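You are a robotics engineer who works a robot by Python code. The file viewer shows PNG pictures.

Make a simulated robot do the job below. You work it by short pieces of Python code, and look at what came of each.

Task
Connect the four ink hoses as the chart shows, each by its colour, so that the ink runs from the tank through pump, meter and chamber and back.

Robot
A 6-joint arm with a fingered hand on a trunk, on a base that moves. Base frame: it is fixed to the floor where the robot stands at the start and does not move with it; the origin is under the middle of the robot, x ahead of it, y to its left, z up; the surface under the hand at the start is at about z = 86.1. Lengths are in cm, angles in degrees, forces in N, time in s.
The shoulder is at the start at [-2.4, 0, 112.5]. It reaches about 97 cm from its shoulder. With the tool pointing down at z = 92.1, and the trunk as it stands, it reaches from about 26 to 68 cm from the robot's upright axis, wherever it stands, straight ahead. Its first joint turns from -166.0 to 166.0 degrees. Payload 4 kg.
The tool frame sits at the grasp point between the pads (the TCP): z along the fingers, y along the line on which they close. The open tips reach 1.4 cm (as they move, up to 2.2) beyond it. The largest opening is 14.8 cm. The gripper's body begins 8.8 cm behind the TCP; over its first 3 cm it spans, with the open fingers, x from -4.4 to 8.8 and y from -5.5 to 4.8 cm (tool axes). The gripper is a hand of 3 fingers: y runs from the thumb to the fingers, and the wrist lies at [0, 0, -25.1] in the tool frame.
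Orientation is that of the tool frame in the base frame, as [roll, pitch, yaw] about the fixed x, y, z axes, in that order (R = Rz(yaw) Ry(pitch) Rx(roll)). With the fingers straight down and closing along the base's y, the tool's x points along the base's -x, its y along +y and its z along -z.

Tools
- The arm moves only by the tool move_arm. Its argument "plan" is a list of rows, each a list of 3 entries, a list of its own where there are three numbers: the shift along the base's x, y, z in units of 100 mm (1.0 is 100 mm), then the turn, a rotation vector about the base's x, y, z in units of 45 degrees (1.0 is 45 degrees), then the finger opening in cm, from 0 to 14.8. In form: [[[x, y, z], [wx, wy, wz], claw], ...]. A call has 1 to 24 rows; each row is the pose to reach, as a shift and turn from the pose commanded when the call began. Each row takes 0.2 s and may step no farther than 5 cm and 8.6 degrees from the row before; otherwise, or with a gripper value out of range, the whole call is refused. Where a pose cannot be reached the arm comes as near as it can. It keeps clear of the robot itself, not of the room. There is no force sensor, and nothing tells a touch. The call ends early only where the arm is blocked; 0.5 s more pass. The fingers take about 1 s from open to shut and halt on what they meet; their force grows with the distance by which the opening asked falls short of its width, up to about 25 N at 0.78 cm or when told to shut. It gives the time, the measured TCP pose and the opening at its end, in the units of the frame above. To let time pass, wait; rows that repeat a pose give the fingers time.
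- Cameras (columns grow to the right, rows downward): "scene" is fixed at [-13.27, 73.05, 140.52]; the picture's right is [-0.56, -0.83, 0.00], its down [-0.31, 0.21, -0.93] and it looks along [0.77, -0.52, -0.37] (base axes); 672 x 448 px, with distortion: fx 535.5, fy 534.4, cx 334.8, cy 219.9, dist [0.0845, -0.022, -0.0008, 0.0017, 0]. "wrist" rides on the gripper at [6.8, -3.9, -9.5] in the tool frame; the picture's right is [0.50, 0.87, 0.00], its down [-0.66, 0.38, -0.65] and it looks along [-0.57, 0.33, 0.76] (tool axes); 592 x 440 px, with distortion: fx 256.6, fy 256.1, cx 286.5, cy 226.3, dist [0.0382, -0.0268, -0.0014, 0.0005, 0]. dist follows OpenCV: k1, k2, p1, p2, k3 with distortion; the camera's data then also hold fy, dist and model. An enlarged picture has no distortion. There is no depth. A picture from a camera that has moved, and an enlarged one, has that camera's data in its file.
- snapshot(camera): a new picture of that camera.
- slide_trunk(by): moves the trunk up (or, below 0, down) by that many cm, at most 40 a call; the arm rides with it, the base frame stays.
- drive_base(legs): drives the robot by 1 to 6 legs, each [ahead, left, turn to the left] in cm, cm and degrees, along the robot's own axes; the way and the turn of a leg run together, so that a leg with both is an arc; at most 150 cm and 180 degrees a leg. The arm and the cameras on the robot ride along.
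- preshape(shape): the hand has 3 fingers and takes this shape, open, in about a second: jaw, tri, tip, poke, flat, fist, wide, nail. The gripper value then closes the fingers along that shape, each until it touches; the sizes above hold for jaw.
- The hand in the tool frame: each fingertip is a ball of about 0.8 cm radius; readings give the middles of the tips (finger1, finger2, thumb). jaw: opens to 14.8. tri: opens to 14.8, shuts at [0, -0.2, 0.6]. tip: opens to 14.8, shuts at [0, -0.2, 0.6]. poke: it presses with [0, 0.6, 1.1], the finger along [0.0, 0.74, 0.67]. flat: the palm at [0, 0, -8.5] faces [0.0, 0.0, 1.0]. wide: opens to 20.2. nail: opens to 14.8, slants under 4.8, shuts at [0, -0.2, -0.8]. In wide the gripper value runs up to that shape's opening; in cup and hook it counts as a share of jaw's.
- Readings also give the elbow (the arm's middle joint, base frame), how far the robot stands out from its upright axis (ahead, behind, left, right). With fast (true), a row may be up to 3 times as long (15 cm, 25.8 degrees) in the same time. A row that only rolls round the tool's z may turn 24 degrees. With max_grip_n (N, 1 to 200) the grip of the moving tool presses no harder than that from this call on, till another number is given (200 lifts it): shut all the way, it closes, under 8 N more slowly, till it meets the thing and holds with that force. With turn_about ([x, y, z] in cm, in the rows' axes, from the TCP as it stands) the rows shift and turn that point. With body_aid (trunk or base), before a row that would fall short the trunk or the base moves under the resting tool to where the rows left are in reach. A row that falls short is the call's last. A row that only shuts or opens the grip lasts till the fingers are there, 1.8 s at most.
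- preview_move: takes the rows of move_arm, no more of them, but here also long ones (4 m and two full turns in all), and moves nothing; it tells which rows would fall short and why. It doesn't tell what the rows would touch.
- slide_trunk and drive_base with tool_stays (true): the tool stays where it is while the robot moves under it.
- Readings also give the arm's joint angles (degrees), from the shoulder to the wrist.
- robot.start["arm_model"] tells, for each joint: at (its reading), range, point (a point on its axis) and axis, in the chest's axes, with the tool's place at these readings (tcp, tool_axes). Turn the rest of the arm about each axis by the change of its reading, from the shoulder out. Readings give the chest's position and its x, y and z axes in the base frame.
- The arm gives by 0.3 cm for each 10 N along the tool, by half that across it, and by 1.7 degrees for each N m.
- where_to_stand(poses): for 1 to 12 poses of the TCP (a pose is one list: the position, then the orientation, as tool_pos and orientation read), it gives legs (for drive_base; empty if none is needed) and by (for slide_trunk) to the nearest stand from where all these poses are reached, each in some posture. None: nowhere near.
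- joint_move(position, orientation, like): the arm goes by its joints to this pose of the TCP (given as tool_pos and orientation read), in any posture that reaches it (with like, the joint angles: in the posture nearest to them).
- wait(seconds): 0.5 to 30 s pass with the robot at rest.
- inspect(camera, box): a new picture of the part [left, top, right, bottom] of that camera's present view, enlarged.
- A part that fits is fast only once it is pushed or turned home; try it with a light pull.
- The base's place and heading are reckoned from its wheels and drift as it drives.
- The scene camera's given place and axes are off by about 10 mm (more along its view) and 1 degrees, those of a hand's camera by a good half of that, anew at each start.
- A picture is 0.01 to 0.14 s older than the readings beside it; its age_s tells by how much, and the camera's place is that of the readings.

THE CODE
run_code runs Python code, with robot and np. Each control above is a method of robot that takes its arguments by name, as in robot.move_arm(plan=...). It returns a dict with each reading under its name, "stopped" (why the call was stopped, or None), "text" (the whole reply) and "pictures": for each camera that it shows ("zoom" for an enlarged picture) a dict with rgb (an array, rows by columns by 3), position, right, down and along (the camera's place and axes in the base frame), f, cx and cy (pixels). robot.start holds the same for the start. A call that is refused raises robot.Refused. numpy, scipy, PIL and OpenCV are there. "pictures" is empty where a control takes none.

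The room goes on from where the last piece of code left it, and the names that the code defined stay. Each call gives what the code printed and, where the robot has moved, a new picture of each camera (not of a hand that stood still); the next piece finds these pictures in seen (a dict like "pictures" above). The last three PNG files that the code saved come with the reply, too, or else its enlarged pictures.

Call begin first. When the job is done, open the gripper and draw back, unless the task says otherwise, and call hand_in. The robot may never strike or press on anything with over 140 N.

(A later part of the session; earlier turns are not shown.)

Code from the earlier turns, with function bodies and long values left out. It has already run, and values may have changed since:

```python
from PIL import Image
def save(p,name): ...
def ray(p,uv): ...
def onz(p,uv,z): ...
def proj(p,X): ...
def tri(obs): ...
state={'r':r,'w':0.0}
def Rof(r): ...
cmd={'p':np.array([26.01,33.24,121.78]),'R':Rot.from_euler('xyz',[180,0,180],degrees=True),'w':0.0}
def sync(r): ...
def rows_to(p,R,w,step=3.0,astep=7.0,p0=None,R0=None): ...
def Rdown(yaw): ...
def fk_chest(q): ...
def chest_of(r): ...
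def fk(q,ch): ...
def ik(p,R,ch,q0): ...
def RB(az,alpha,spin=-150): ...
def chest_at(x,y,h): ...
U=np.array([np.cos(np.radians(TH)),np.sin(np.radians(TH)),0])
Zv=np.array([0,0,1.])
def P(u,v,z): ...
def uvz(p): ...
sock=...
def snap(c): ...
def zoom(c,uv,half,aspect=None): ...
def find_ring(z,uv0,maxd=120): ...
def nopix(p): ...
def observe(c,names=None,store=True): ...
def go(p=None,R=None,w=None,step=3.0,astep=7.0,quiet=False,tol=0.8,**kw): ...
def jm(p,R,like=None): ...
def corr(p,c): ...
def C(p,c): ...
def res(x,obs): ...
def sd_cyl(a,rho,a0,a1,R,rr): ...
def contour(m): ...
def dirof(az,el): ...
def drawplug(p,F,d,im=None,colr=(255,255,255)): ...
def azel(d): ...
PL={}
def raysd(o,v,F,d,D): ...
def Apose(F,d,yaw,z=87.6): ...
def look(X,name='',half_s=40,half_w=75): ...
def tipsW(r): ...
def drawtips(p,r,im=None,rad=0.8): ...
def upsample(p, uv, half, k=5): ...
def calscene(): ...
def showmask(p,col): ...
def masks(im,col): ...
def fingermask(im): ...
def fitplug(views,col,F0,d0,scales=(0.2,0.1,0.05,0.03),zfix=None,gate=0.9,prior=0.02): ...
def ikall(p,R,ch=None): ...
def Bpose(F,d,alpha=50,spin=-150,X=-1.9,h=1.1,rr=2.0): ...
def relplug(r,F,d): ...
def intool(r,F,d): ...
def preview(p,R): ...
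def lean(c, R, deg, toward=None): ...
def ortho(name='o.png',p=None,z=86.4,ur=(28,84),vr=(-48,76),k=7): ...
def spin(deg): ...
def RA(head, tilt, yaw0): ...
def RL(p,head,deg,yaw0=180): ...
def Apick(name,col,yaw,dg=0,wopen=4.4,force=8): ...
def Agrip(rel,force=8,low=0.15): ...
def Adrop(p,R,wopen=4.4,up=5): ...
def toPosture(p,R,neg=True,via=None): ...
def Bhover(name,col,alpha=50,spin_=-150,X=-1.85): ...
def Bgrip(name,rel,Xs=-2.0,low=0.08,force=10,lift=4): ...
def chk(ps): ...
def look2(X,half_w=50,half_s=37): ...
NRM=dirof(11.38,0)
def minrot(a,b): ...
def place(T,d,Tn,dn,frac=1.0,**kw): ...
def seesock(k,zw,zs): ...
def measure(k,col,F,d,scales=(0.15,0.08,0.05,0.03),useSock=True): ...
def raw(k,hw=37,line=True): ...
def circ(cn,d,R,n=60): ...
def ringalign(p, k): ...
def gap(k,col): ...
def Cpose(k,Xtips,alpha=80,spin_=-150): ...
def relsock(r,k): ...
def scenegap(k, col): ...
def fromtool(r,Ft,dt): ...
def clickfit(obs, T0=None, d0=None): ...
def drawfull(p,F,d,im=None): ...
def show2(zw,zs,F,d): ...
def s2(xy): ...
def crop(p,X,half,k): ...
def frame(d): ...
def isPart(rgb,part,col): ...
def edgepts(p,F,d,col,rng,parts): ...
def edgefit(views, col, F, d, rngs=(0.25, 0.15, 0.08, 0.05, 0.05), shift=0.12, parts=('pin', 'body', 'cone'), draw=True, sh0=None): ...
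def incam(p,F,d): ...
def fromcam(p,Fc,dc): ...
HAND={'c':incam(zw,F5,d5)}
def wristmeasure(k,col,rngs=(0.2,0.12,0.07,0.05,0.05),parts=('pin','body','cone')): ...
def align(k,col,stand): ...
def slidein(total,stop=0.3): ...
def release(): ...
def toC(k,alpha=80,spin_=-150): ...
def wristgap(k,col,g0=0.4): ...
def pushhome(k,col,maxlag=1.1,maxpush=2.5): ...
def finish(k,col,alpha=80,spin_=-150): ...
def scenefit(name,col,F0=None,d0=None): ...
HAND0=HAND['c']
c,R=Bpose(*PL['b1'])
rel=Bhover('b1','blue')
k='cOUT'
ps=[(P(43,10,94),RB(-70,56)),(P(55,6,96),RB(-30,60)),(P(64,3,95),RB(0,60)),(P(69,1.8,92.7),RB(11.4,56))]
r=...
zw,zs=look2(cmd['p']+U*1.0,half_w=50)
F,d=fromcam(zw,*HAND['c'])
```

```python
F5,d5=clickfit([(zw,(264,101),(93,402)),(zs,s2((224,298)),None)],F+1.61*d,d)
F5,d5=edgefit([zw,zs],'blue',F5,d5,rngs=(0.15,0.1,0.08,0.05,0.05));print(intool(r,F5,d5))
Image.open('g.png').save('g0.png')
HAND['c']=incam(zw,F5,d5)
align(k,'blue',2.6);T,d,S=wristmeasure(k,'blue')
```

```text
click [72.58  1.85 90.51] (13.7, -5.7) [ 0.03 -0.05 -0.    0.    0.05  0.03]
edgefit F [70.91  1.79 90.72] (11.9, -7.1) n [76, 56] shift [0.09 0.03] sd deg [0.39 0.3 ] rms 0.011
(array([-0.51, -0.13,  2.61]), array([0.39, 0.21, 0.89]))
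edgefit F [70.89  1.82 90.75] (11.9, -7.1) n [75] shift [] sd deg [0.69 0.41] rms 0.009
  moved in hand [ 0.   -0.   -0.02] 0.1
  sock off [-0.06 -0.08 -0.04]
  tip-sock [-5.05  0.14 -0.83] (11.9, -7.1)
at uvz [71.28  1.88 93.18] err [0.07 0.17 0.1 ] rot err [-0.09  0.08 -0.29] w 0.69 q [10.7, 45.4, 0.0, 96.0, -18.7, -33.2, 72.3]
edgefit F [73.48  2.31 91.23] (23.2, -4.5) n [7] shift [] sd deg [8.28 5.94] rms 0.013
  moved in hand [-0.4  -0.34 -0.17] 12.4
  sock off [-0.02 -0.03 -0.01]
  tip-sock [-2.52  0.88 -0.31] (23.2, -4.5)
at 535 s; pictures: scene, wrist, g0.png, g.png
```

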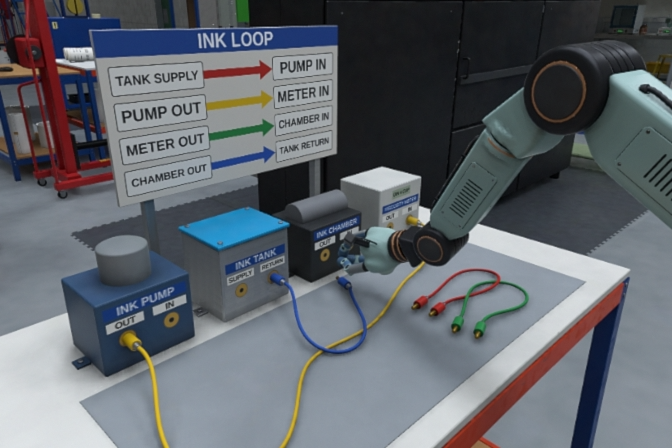

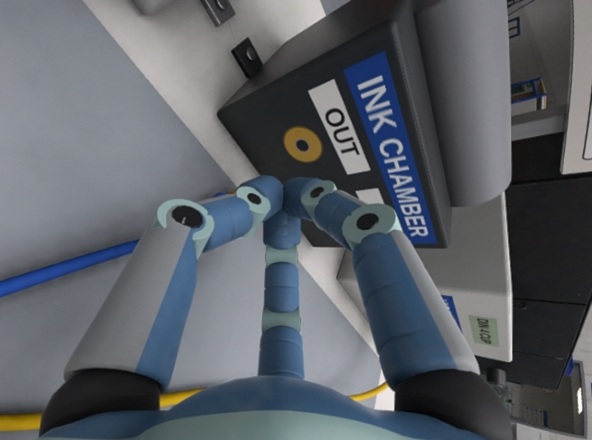

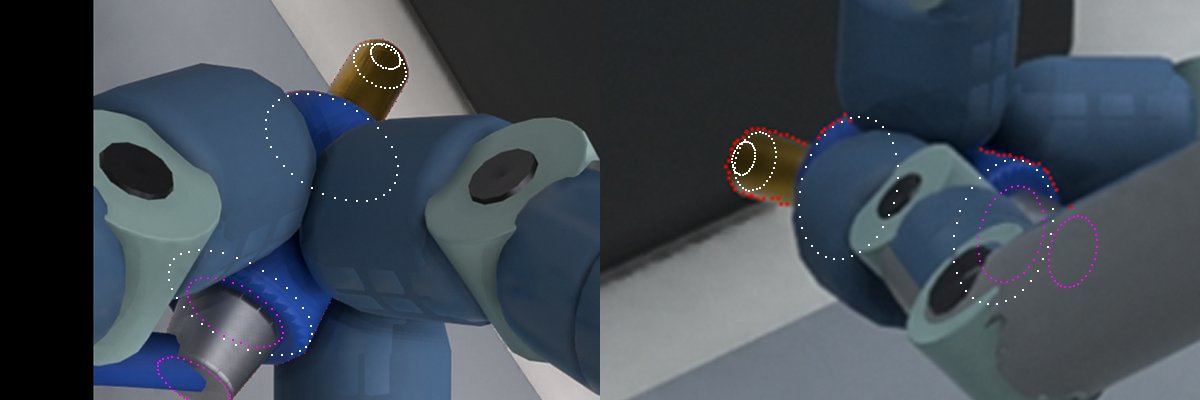

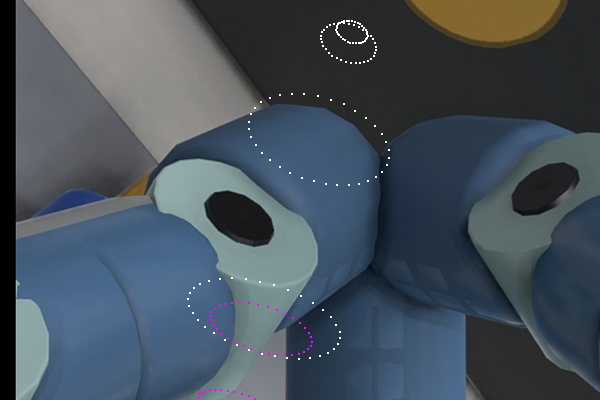

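```python
r=go(cmd['p']-U*3+Zv*2,RB(11.4,56),w=3.6,step=1.2);r=go(quiet=True)
Sc=C(snap('scene'),'scene');g=onz(Sc,[(341,279),(348,287)],86.98);d_=g[0]-g[1];d_/=np.linalg.norm(d_);print(uvz(g))
zw,zs=look(g[0]-d_,half_w=60)
F,d,inf=fitplug([zw,zs],'blue',g[0],d_,zfix=86.98,scales=(0.5,0.25,0.12,0.06,0.03));print(uvz(F),azel(d),inf);PL['b1']=(F,d)
Image.fromarray(drawplug(zw,F,d)).save('w.png');Image.fromarray(drawplug(zs,F,d)).save('s.png')
c,R=Bpose(F,d,47);print(ikall(c,R))
```

```text
at uvz [68.25  1.57 95.09] err [ 0.04 -0.14  0.01] rot err [-0.16 -0.19 -0.27] w 3.72 q [11.4, 38.6, 0.0, 100.6, -25.9, -24.7, 78.3]
[[73.25  1.23 86.98]
 [69.77  2.7  86.98]]
[72.87  1.69 86.99] (-1.6, -0.2) (159, 0.02)
[array([   5.85,   47.74,    0.  ,   87.19, -155.11,   10.2 , -139.48]), array([  5.83,  47.74,   0.  ,  87.18,  24.97, -10.19,  40.45])]
at 536 s; pictures: scene, wrist, w.png, s.png
```

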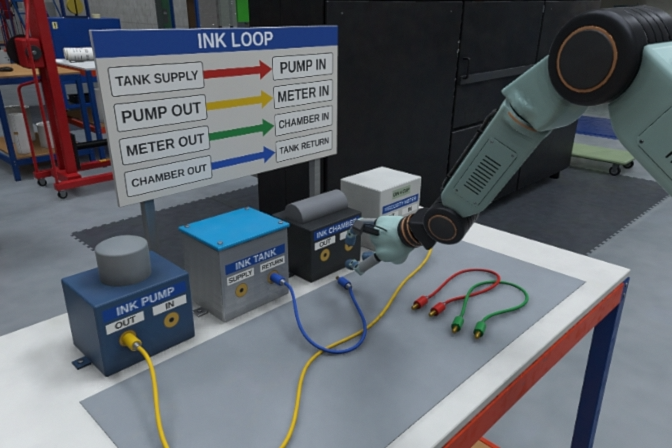

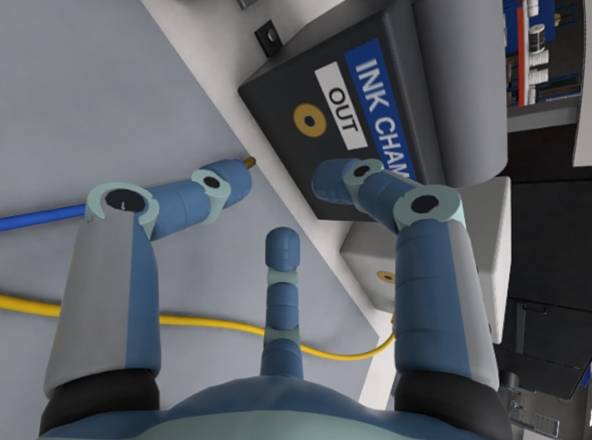

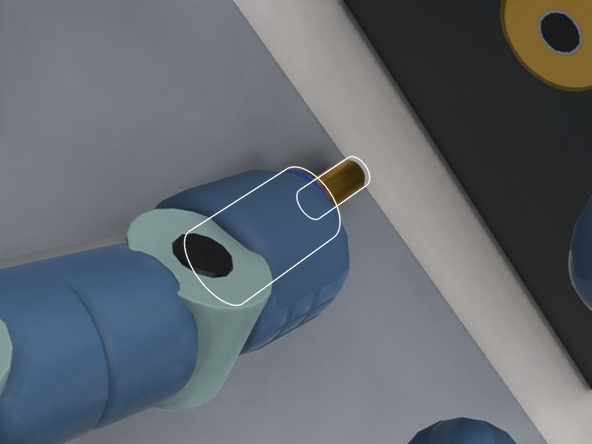

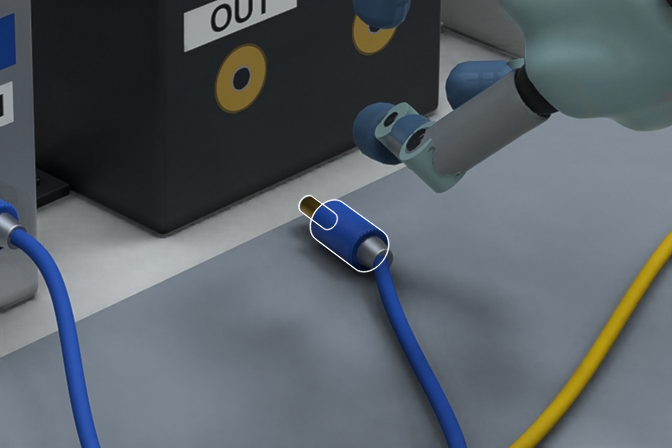

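```python
rel=Bhover('b1','blue',alpha=47)
```

```text
at uvz [71.34  2.18 90.5 ] err [-0.    0.14  0.19] rot err [-0.32 -0.06  0.1 ] w 3.74 q [5.8, 45.8, 0.0, 87.3, 30.7, -8.7, 34.4]
[72.83  1.72 86.98] (-1.4, 0.1) (160, 0.012)
[[ 0.45  0.07  5.05]
 [-2.01 -2.11  2.24]
 [-2.09  2.39  2.24]]
at 539 s; pictures: scene, wrist, s.png, w.png
```

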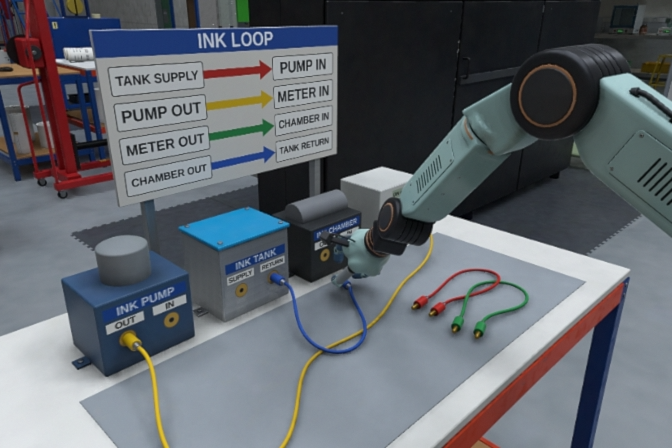

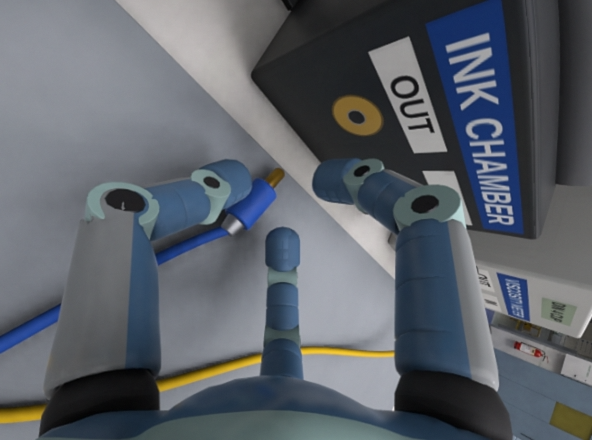

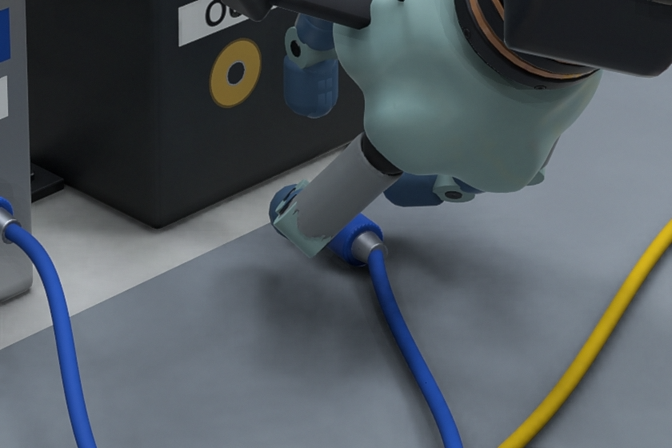

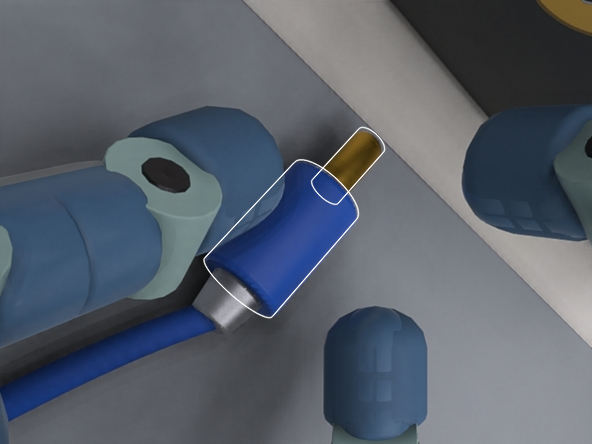

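```python
def Bgrip(name,rel,Xs=-1.95,low=0.0,force=7,lift=4):
    F,d=PL[name];dh=dirof(azel(d)[0],0);l=np.cross(Zv,dh)
    side=rel[np.argsort(rel[:,2])[:2]].mean(0)
    p=cmd['p']+dh*(Xs-side[0])-l*side[1]+Zv*(low-side[2])
    r=go(p+[0,0,0.8],step=0.8,quiet=True);r=go(p,step=0.4);print(relplug(r,F,d))
    r=go(p-[0,0,0.25],w=0,max_grip_n=force); r=robot.wait(seconds=0.8);print(r['width'],relplug(r,F,d),r['fingertips'])
    r=go(cmd['p']+[0,0,lift],step=0.7,quiet=True);print(r['width'],r['fingertips'])
    return r
r=Bgrip('b1',rel,lift=3)
zw,zs=look2(cmd['p']+U*1.0,half_w=50);F,d=fromcam(zw,*HAND0);show2(zw,zs,F,d)
```

```text
at uvz [71.49  2.11 88.46] err [0.08 0.23 0.39] rot err [-0.16 -0.2   0.16] w 3.69 q [5.9, 48.3, 0.0, 86.5, 24.7, -10.1, 40.6]
[[ 0.65  0.03  3.  ]
 [-1.8  -2.14  0.18]
 [-1.82  2.11  0.27]]
at uvz [71.51  2.24 88.07] err [0.1  0.36 0.25] rot err [ 0.16 -0.14  0.31] w 2.24 q [5.8, 48.4, 0.0, 86.5, 23.6, -10.3, 41.8]
1.75 [[-0.23 -0.08  1.66]
 [-1.6  -1.73  0.15]
 [-1.65  1.53  0.11]] [[0.98, 0.63, 0.59], [-1.61, 1.05, 0.6], [-0.04, -1.81, 0.59]]
1.74 [[0.82, 0.42, 0.48], [-1.44, 0.95, 0.59], [0.0, -1.72, 0.48]]
at 543 s; pictures: scene, wrist, w.png, s.png
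```

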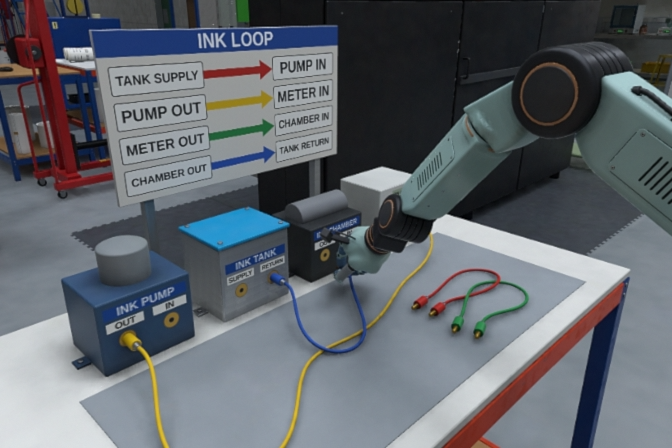

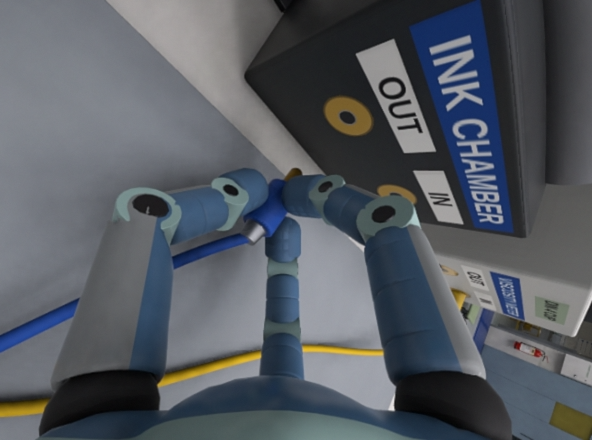

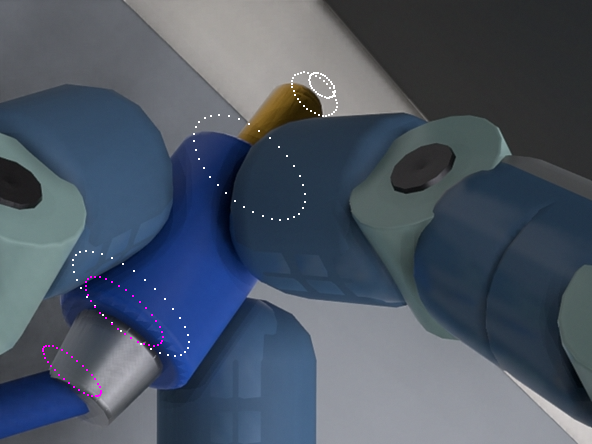

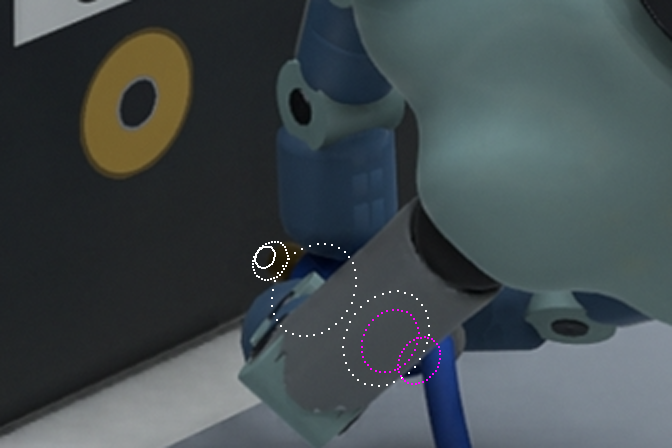

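```python
F5,d5=clickfit([(zw,(305,98),(78,396)),(zs,s2((268,262)),None)],F+1.61*d,d)
F5,d5=edgefit([zw],'blue',F5,d5,rngs=(0.15,0.1,0.08,0.05,0.05));print(intool(r,F5,d5))
Image.open('g.png').save('g0.png')
HAND['c']=incam(zw,F5,d5)
place(F5+1.62*d5,d5,sock[k]-NRM*2.6,NRM);T,d,S=wristmeasure(k,'blue');print(state['r']['fingertips'])
```

```text
click [74.42  1.61 89.32] (-4.3, -10.7) [-0.01 -0.03  0.   -0.    0.03 -0.01]
edgefit F [72.84  1.97 89.53] (-2.7, -8.4) n [83] shift [] sd deg [0.73 0.35] rms 0.008
(array([ 0.16, -0.26,  1.87]), array([0.48, 0.3 , 0.82]))
at uvz [71.92  1.4  92.5 ] err [0.07 0.07 0.02] rot err [-0.09  0.02  0.17] w 1.67 q [11.6, 45.4, 0.0, 90.4, -35.0, -21.7, 87.3]
edgefit F [73.42  1.72 91.42] (11.0, -2.1) n [77] shift [] sd deg [0.72 0.35] rms 0.008
  moved in hand [-0.04 -0.01  0.01] 2.1
  sock off [ 0.03  0.07 -0.  ]
  tip-sock [-2.6  -0.15 -0.06] (11.0, -2.1)
[[0.77, 0.37, 0.5], [-1.43, 0.84, 0.59], [0.0, -1.72, 0.48]]
at 546 s; pictures: scene, wrist, g0.png, g.png
```

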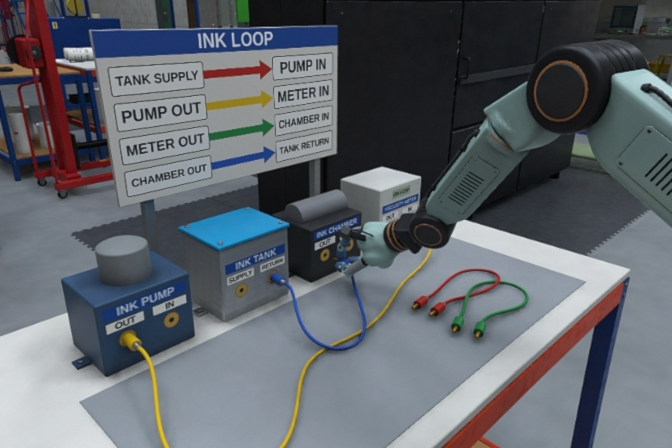

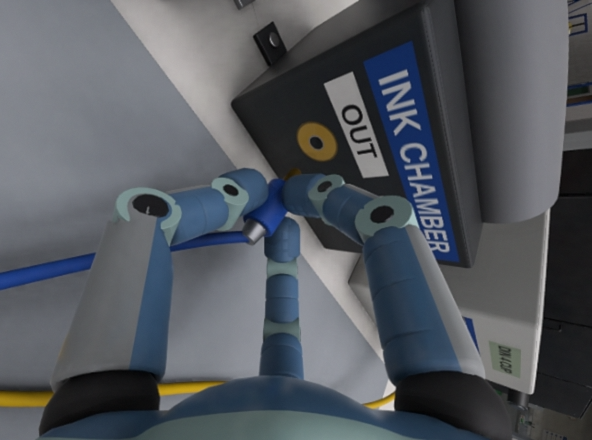

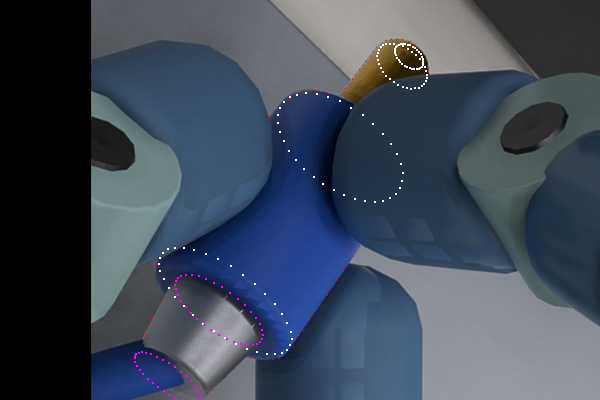

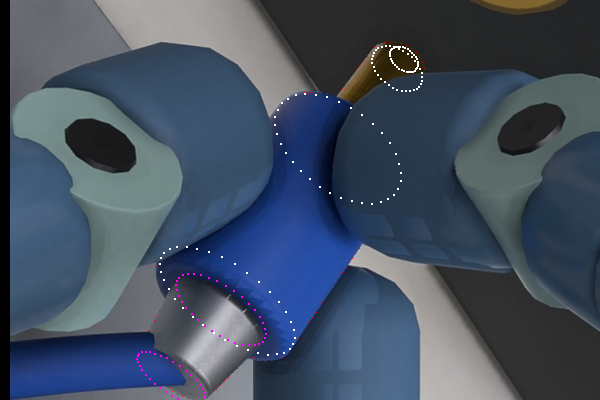

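```python
place(T,d,S-NRM*0.35+Zv*0.04,NRM,step=0.5);raw(k);print(state['r']['fingertips'])
```

```text
at uvz [74.1   1.51 92.48] err [0.05 0.03 0.02] rot err [-0.11  0.37 -0.17] w 1.79 q [11.2, 47.9, 0.0, 86.1, -34.5, -21.7, 87.4]
[[0.77, 0.41, 0.4], [-1.52, 0.89, 0.57], [0.0, -1.72, 0.48]]
at 547 s; pictures: scene, wrist, w.png, s.png
```

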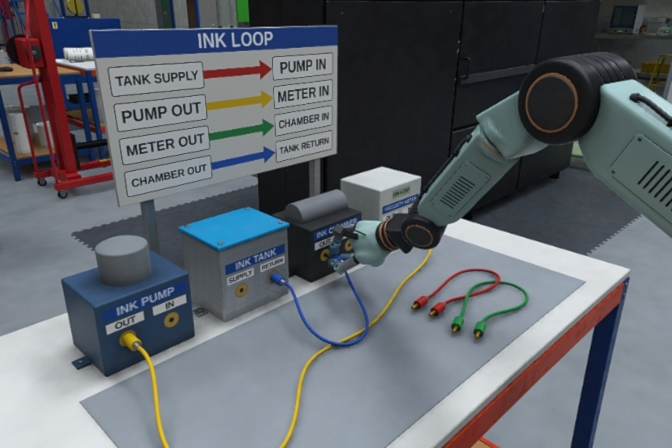

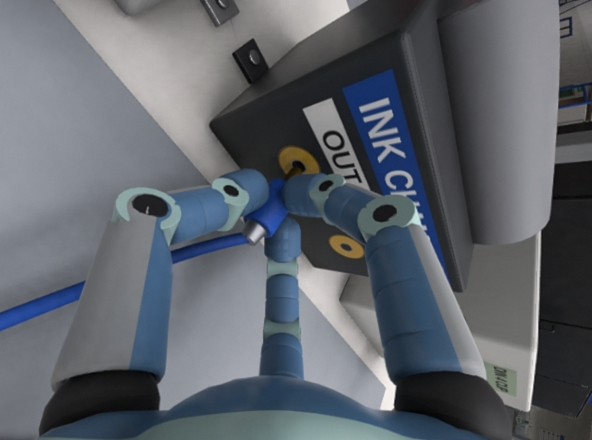

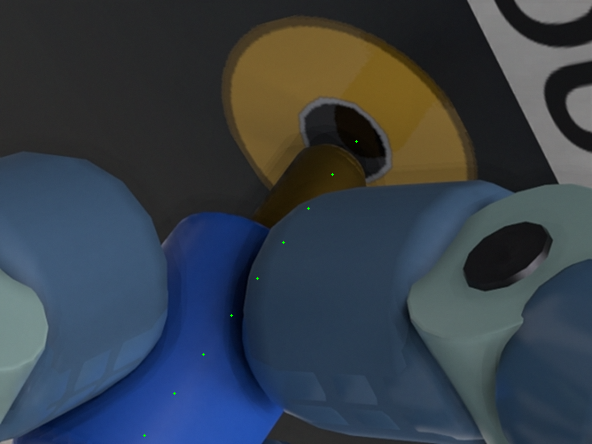

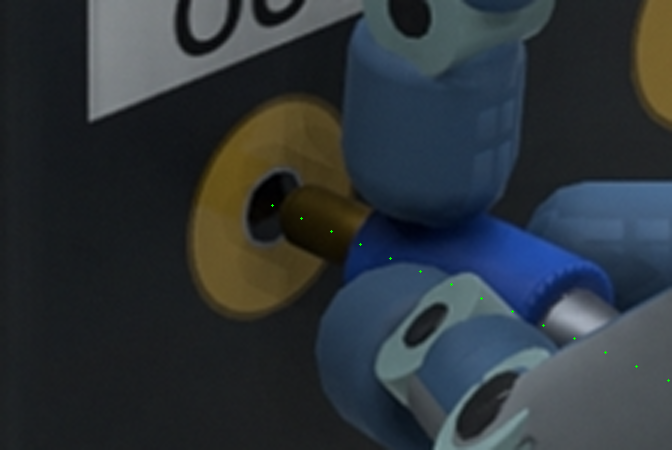

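```python
cmd_=go(cmd['p']-Zv*0.04,quiet=True)
slidein(1.55);raw(k);Image.open('w.png').save('w0.png')
release();toC(k);raw(k,hw=60,line=False);print(scenegap(k,'blue'))
```

```text
at uvz [74.82  1.55 92.5 ] err [-0.03  0.07  0.08] rot err [-0.11  0.37 -0.17] w 1.8 q [11.0, 48.8, 0.0, 84.0, -35.9, -20.7, 89.0]
at uvz [75.02  1.62 92.42] err [-0.09  0.13  0.  ] rot err [-0.01  0.19 -0.04] w 1.78 q [11.0, 49.0, 0.0, 83.5, -36.2, -20.5, 89.4]
at uvz [75.25  1.56 92.56] err [-0.1   0.07  0.14] rot err [ 0.08  0.29 -0.09] w 1.81 q [10.9, 49.3, 0.0, 82.7, -37.0, -20.0, 90.3]
at uvz [75.46  1.57 92.4 ] err [-0.15  0.08 -0.02] rot err [-0.08  0.26 -0.34] w 1.85 q [10.9, 49.5, 0.0, 82.3, -37.3, -19.8, 90.7]
pushed 1.55 lag 0.14635422391161182 [[0.82, 0.41, 0.39], [-1.47, 0.87, 0.41], [0.0, -1.72, 0.48]]
at uvz [72.31  1.52 93.04] err [-0.09  0.05  0.02] rot err [ 0.04  0.24 -0.17] w 3.9 q [11.5, 45.5, 0.0, 90.3, -32.6, -23.4, 85.1]
[72.61  1.79 91.5 ] [ 10.95  55.64   0.    93.33 -13.75 -57.3   66.96] 0.0
at uvz [72.72  1.82 91.49] err [ 0.11  0.03 -0.01] rot err [0.   0.09 0.01] w 3.93 q [10.9, 55.6, 0.0, 93.4, -13.7, -57.2, 66.9]
[[-3.79  0.04  2.72]
 [-4.5  -2.38 -1.34]
 [-4.55  2.47 -1.4 ]]
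(np.float64(0.68), 101.0)
at 557 s; pictures: scene, wrist, w0.png, w.png, s.png
```

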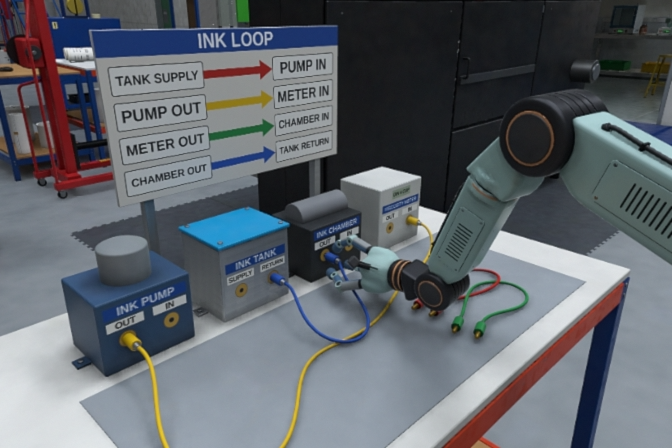

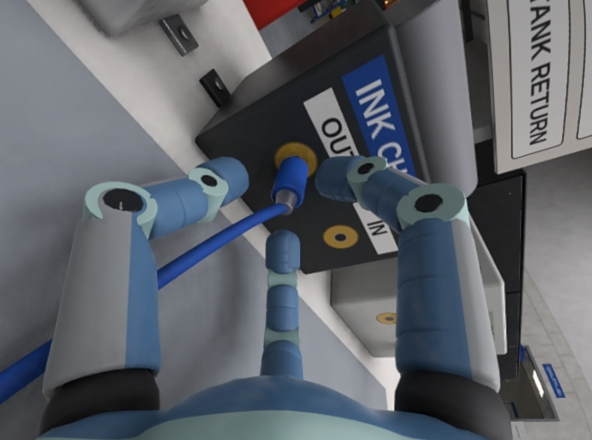

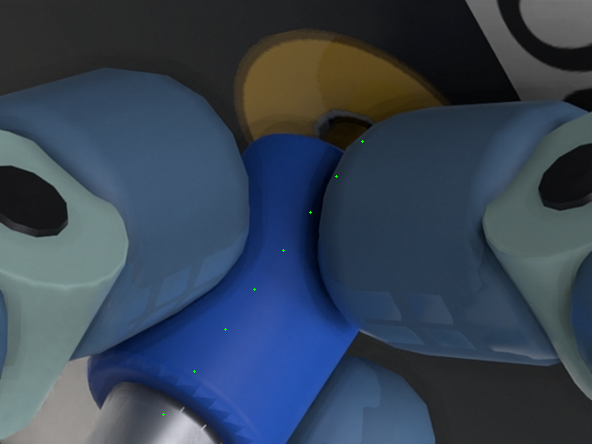

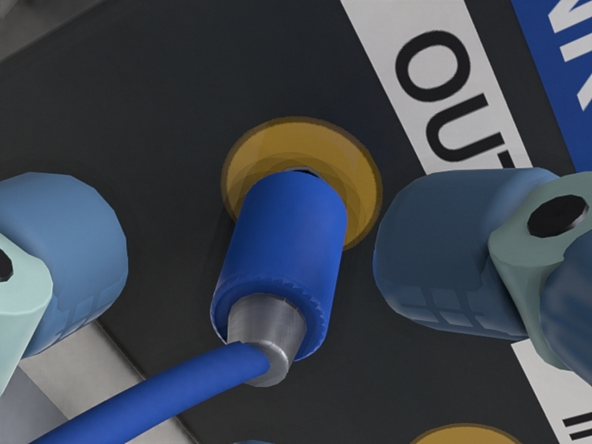

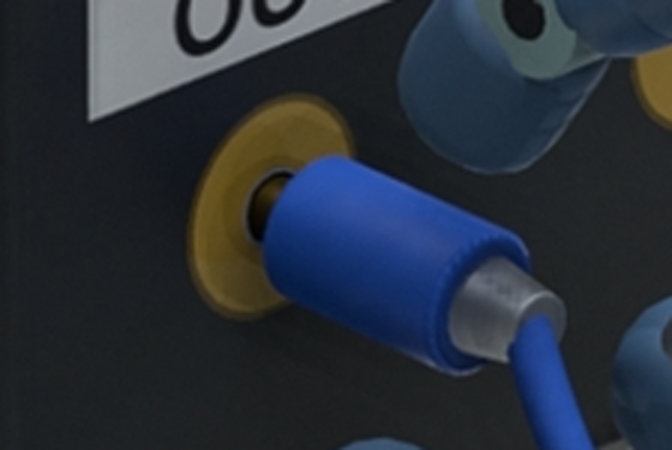

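```python
go(cmd['p']-NRM*0.15,quiet=True)
pushhome(k,'blue',maxlag=1.0)
```

```text
0.14 [[-4.54  0.08  0.9 ]
 [-4.76 -1.04 -0.56]
 [-4.67  0.79 -0.41]]
0.3 err [-0.31  0.04 -0.03] tips [-4.55 -4.76 -4.81] 0.16 (np.float64(0.68), 98.0)
0.6 err [-0.54 -0.11 -0.02] tips [-4.47 -4.69 -4.74] 0.16 (np.float64(0.64), 94.0)
0.9 err [-0.68  0.05 -0.04] tips [-4.31 -4.53 -4.57] 0.2 (np.float64(0.6), 89.0)
1.2 err [-0.94 -0.01 -0.04] tips [-4.27 -4.49 -4.53] 0.28 (np.float64(0.56), 98.0)
1.4 err [-0.71  0.09  0.04] tips [-3.84 -4.06 -4.1 ] 0.26 (np.float64(0.08), 80.0)
1.6 err [-0.88  0.09  0.03] tips [-3.81 -4.03 -4.07] 0.26 (np.float64(0.04), 80.0)
1.8 err [-1.06  0.08  0.03] tips [-3.79 -4.01 -4.05] 0.25 (np.float64(0.04), 82.0)
at 566 s; pictures: scene, wrist, w.png, s.png
```

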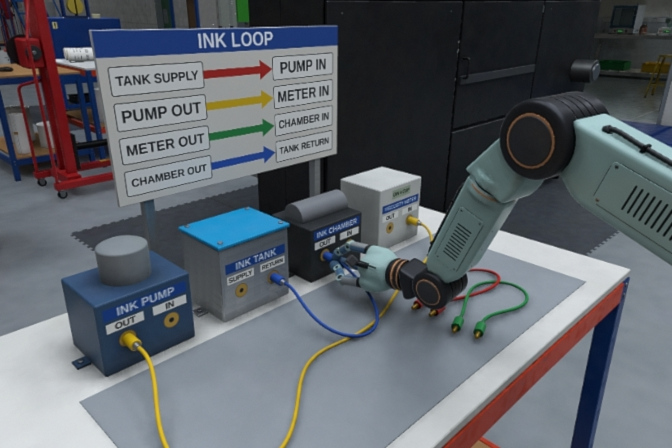

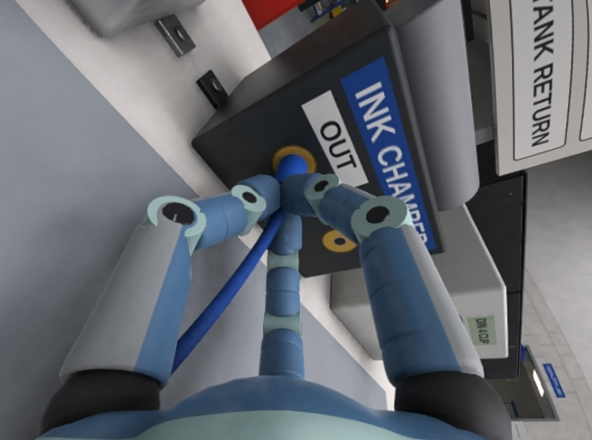

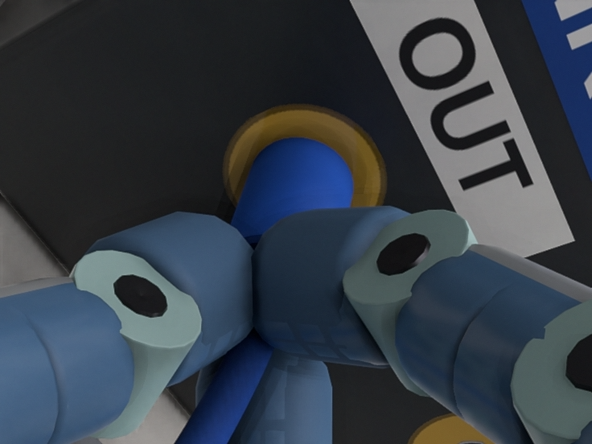

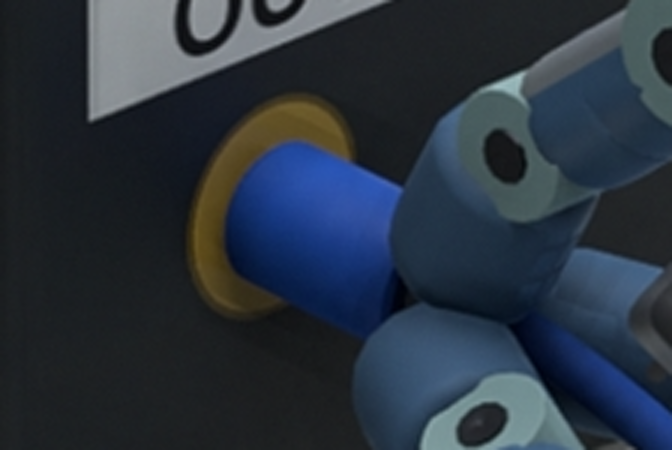

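```python
finish(k,'blue')
go(P(56,-20,112),RB(11,68));ortho()
for n in('r1','r2'): scenefit(n,'red')
for n in('g1','g2'): scenefit(n,'green')
z=zoom('scene',(470,300),45);save(z,'a.png');ortho()
```

```text
gap (np.float64(0.02), 82.0)
grip 1.54 -2.106229402662697
pull: tips moved -0.012740808303177698
gap (np.float64(-0.0), 81.0)
at uvz [ 70.11   1.85 102.37] err [ 0.1   0.07 -0.13] rot err [ 0.08  0.02 -0.18] w 4.46 q [11.8, 39.4, 0.0, 104.5, -15.8, -52.4, 69.1]
at uvz [ 56.04 -19.81 111.96] err [ 0.04  0.19 -0.04] rot err [-0.02 -0.01  0.34] w 4.46 q [42.7, 23.3, 0.0, 106.7, -68.3, -45.4, 107.1]
r1 [55.43 -1.76 86.98] (106.0, -0.4) (221, 0.023)
r2 [51.63 -2.13 86.98] (106.0, -0.5) (227, 0.022)
g1 [45.82 -0.52 86.98] (120.8, -0.5) (231, 0.026)
g2 [42.08 -1.9  86.98] (121.1, -0.5) (242, 0.024)
at 580 s; pictures: scene, wrist, g2.png, a.png, o.png
```

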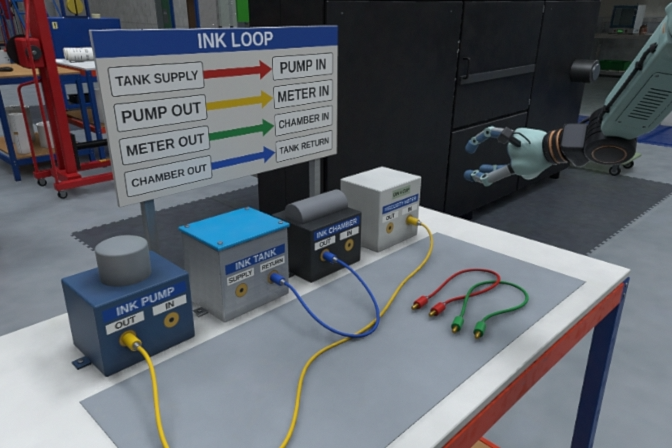

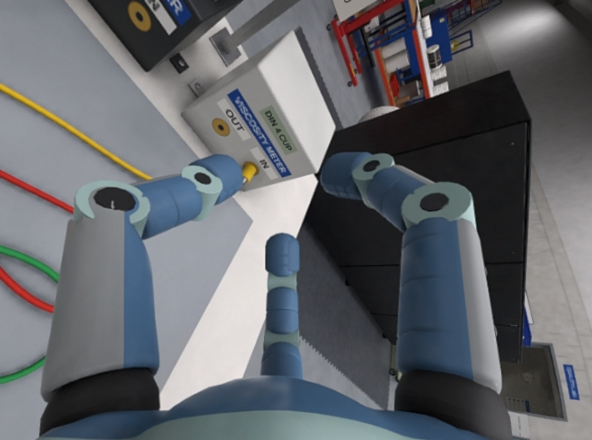

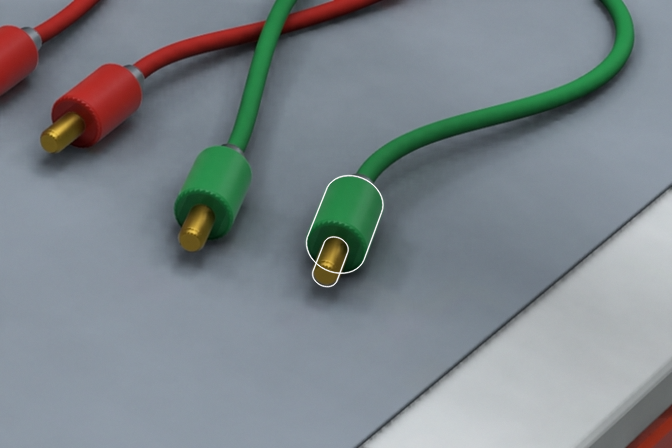

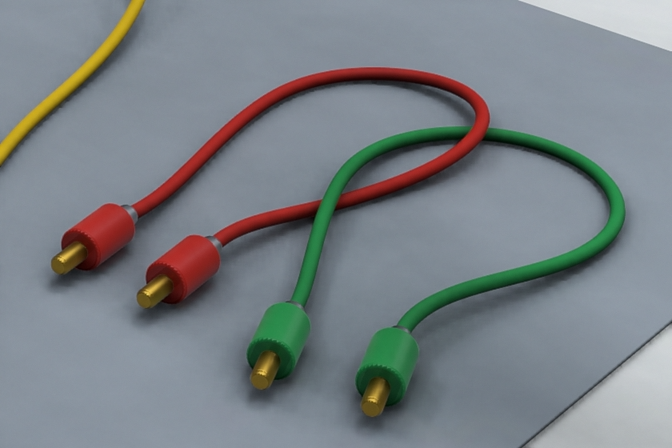

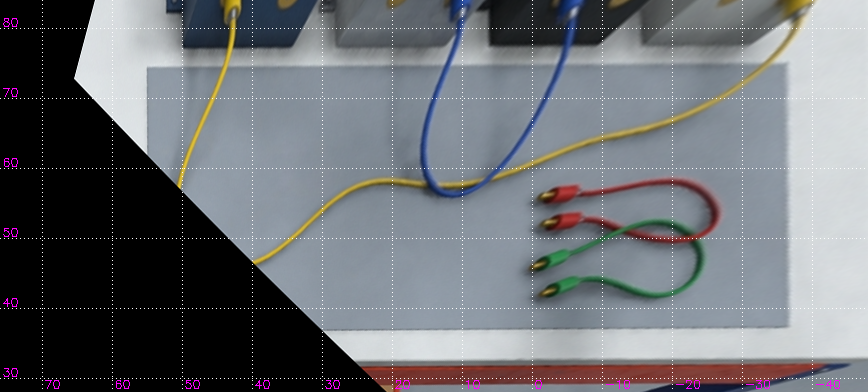

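```python
go(P(52,-5,112),RB(11,62))
toPosture(P(52,-3,112),Rdown(106),neg=False)
rel=Apick('r1','red',106,0)
```

```text
at uvz [ 51.96  -4.9  111.97] err [-0.04  0.1  -0.03] rot err [-0.12  0.13 -0.35] w 4.46 q [27.9, 6.7, 0.0, 127.2, -53.6, -32.9, 98.2]
[array([ 16.05,  24.62,   0.  ,  72.95,   2.18,  75.12, 158.29])]
jm at [ 52.1   -3.04 112.08] err [ 0.1  -0.04  0.08] [0.1  0.01 0.2 ] [16.2, 24.5, 0.0, 73.1, 2.3, 75.1, 157.9] None
at uvz [55.21 -3.14 90.24] err [0.11 0.   0.02] rot err [0.1  0.01 0.3 ] w 4.37 q [14.6, 42.4, 0.0, 78.8, 2.6, 51.6, 158.4]
[55.46 -1.79 86.98] (106.3, -0.0) (230, 0.013)
[[-3.93  1.81  2.67]
 [ 1.31  1.86  2.67]
 [-1.34 -2.62  2.66]]
at 587 s; pictures: scene, wrist, w.png, s.png
```

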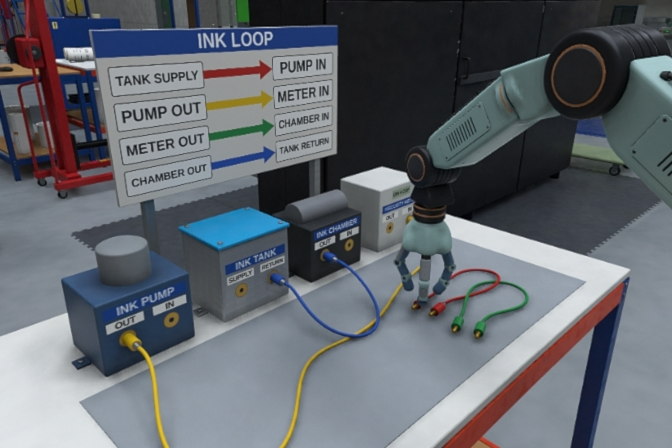

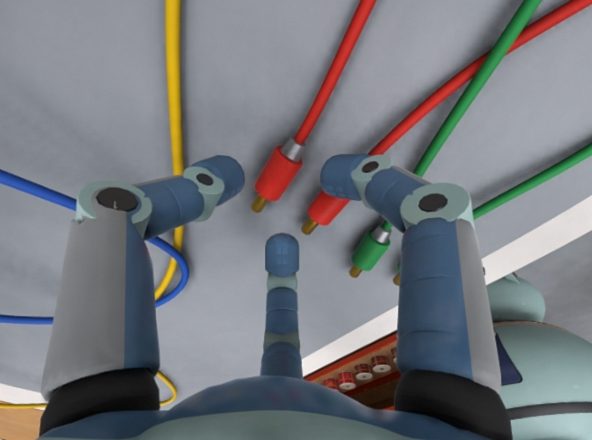

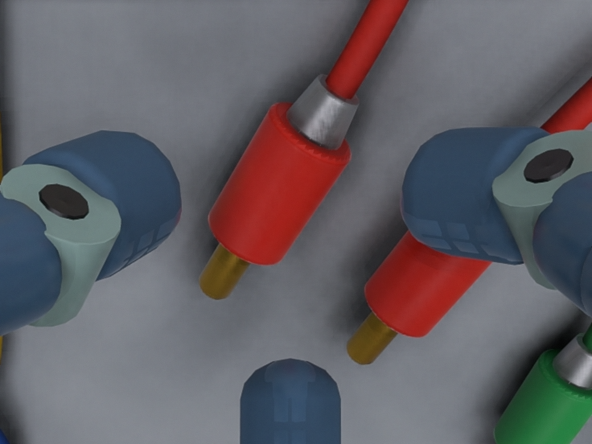

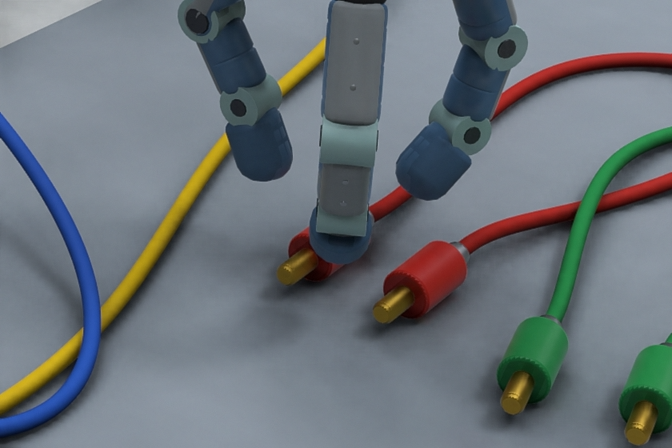

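```python
Agrip(rel)
z=state['zgrip']
p1=P(62,-5,z+3);go(p1,RL(p1,102,3,0),step=1,astep=3)
p=P(67.8,-7,z)
Adrop(p,RL(p,100,5,0),up=6)
go(P(50,-4,100),Rdown(118),step=2)
rel=Apick('g1','green',121,0);ortho()
```

```text
at uvz [55.04 -3.19 87.71] err [-0.06 -0.04 -0.  ] rot err [0.1  0.01 0.3 ] w 4.37 q [14.6, 44.6, 0.0, 79.0, 2.7, 49.1, 158.3]
2.13 [[1.28, 0.89, 0.53], [-1.38, 0.81, 0.47], [0.06, -1.87, 0.56]]
2.23 [[1.41, 0.81, 0.46], [-1.38, 0.81, 0.47], [-0.1, -1.97, 0.59]]
at uvz [62.02 -4.9  90.68] err [ 0.02  0.1  -0.03] rot err [ 0.05 -0.12  0.12] w 2.28 q [14.6, 51.2, 0.0, 59.8, 2.3, 58.5, 163.1]
2.2 [[1.5, 0.8, 0.66], [-1.37, 0.74, 0.53], [-0.01, -1.8, 0.45]]
at uvz [67.86 -7.02 87.86] err [ 0.06 -0.02 -0.05] rot err [0.07 0.24 0.05] w 2.2 q [14.9, 68.3, 0.0, 29.4, 2.0, 70.2, 165.4]
at uvz [ 50.01  -3.91 100.04] err [0.01 0.09 0.04] rot err [-0.1  -0.03 -0.1 ] w 4.43 q [17.2, 28.0, 0.0, 88.2, 2.6, 56.6, 144.4]
at uvz [45.78 -1.83 90.25] err [-0.07  0.11  0.03] rot err [ 0.03  0.22 -0.3 ] w 4.43 q [15.9, 31.0, 0.0, 102.1, 3.1, 39.7, 141.8]
[45.66 -0.44 86.98] (121.1, 0.1) (230, 0.017)
[[-3.94  1.88  2.7 ]
 [ 1.31  1.86  2.65]
 [-1.35 -2.65  2.62]]
at 603 s; pictures: scene, wrist, w.png, s.png, o.png
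```

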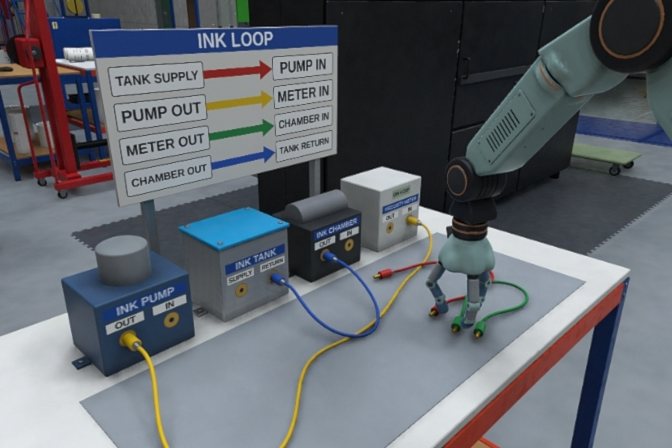

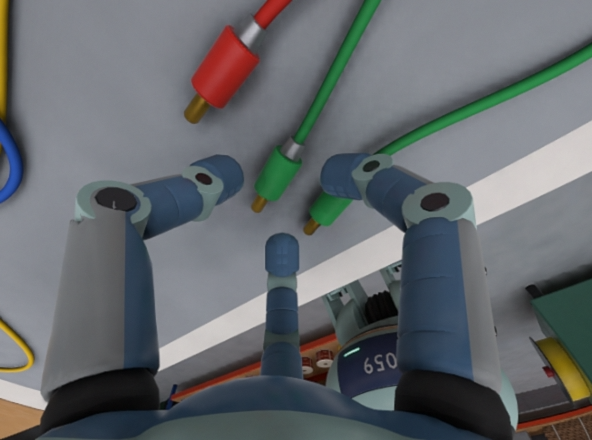

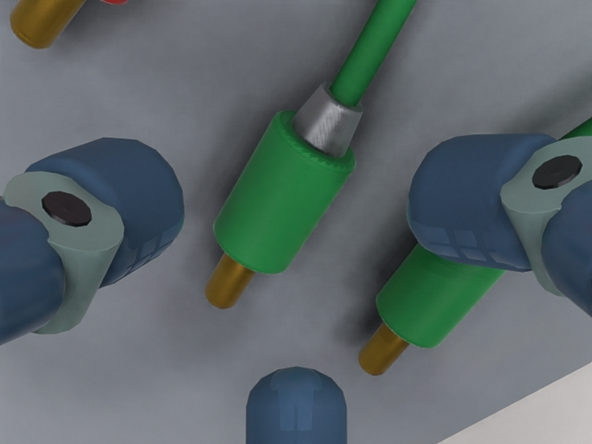

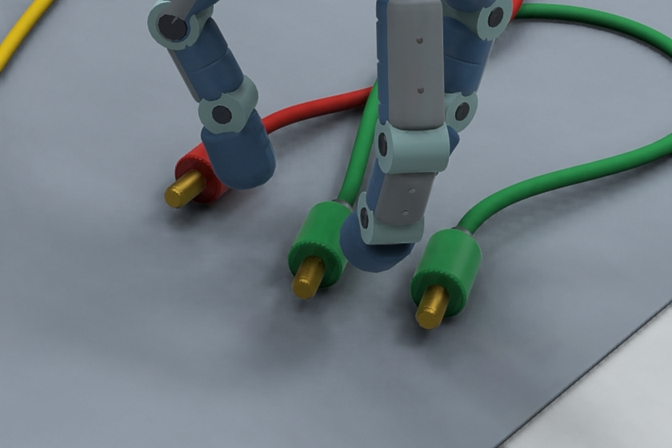

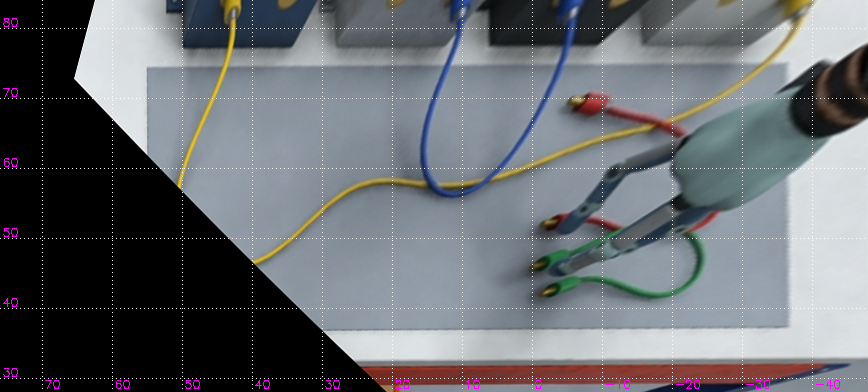

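```python
Agrip(rel)
z=state['zgrip']
go(cmd['p']+Zv*3.5,step=1)
go(P(56.8,-2.5,z+5),Rdown(101),step=1.2,astep=3)
p=P(56.8,-2.5,z)
Adrop(p,Rdown(101),up=8)
go(P(50,-8,108),Rdown(106),step=2)
z_=zoom('scene',(450,297),50);save(z_,'a.png');ortho()
```

```text
at uvz [45.87 -1.97 87.63] err [ 0.01 -0.03 -0.12] rot err [ 0.03  0.22 -0.3 ] w 4.45 q [15.8, 33.9, 0.0, 102.1, 3.3, 36.9, 141.6]
2.19 [[1.35, 0.78, 0.31], [-1.46, 1.0, 0.52], [0.0, -1.81, 0.56]]
2.1 [[1.51, 0.85, 0.52], [-1.6, 0.89, 0.46], [-0.07, -1.72, 0.58]]
at uvz [45.66 -1.95 92.77] err [-0.2  -0.    0.02] rot err [-0.03  0.09 -0.3 ] w 2.12 q [16.0, 28.4, 0.0, 101.6, 2.9, 42.7, 141.9]
at uvz [56.81 -2.37 92.78] err [0.01 0.13 0.03] rot err [ 0.1 -0.1 -0.1] w 2.17 q [13.7, 42.4, 0.0, 73.9, 2.2, 56.4, 165.0]
2.2 [[1.51, 0.8, 0.48], [-1.53, 0.85, 0.51], [-0.07, -1.72, 0.58]]
at uvz [56.82 -2.47 87.86] err [ 0.02  0.03 -0.09] rot err [ 0.1 -0.1 -0.1] w 2.2 q [13.6, 46.5, 0.0, 74.6, 2.3, 51.5, 165.0]
at uvz [ 49.95  -7.94 108.  ] err [-0.05  0.06  0.  ] rot err [-0.07 -0.31  0.  ] w 4.46 q [21.6, 25.4, 0.0, 78.8, 3.0, 68.4, 152.2]
at 618 s; pictures: scene, wrist, a.png, o.png
```

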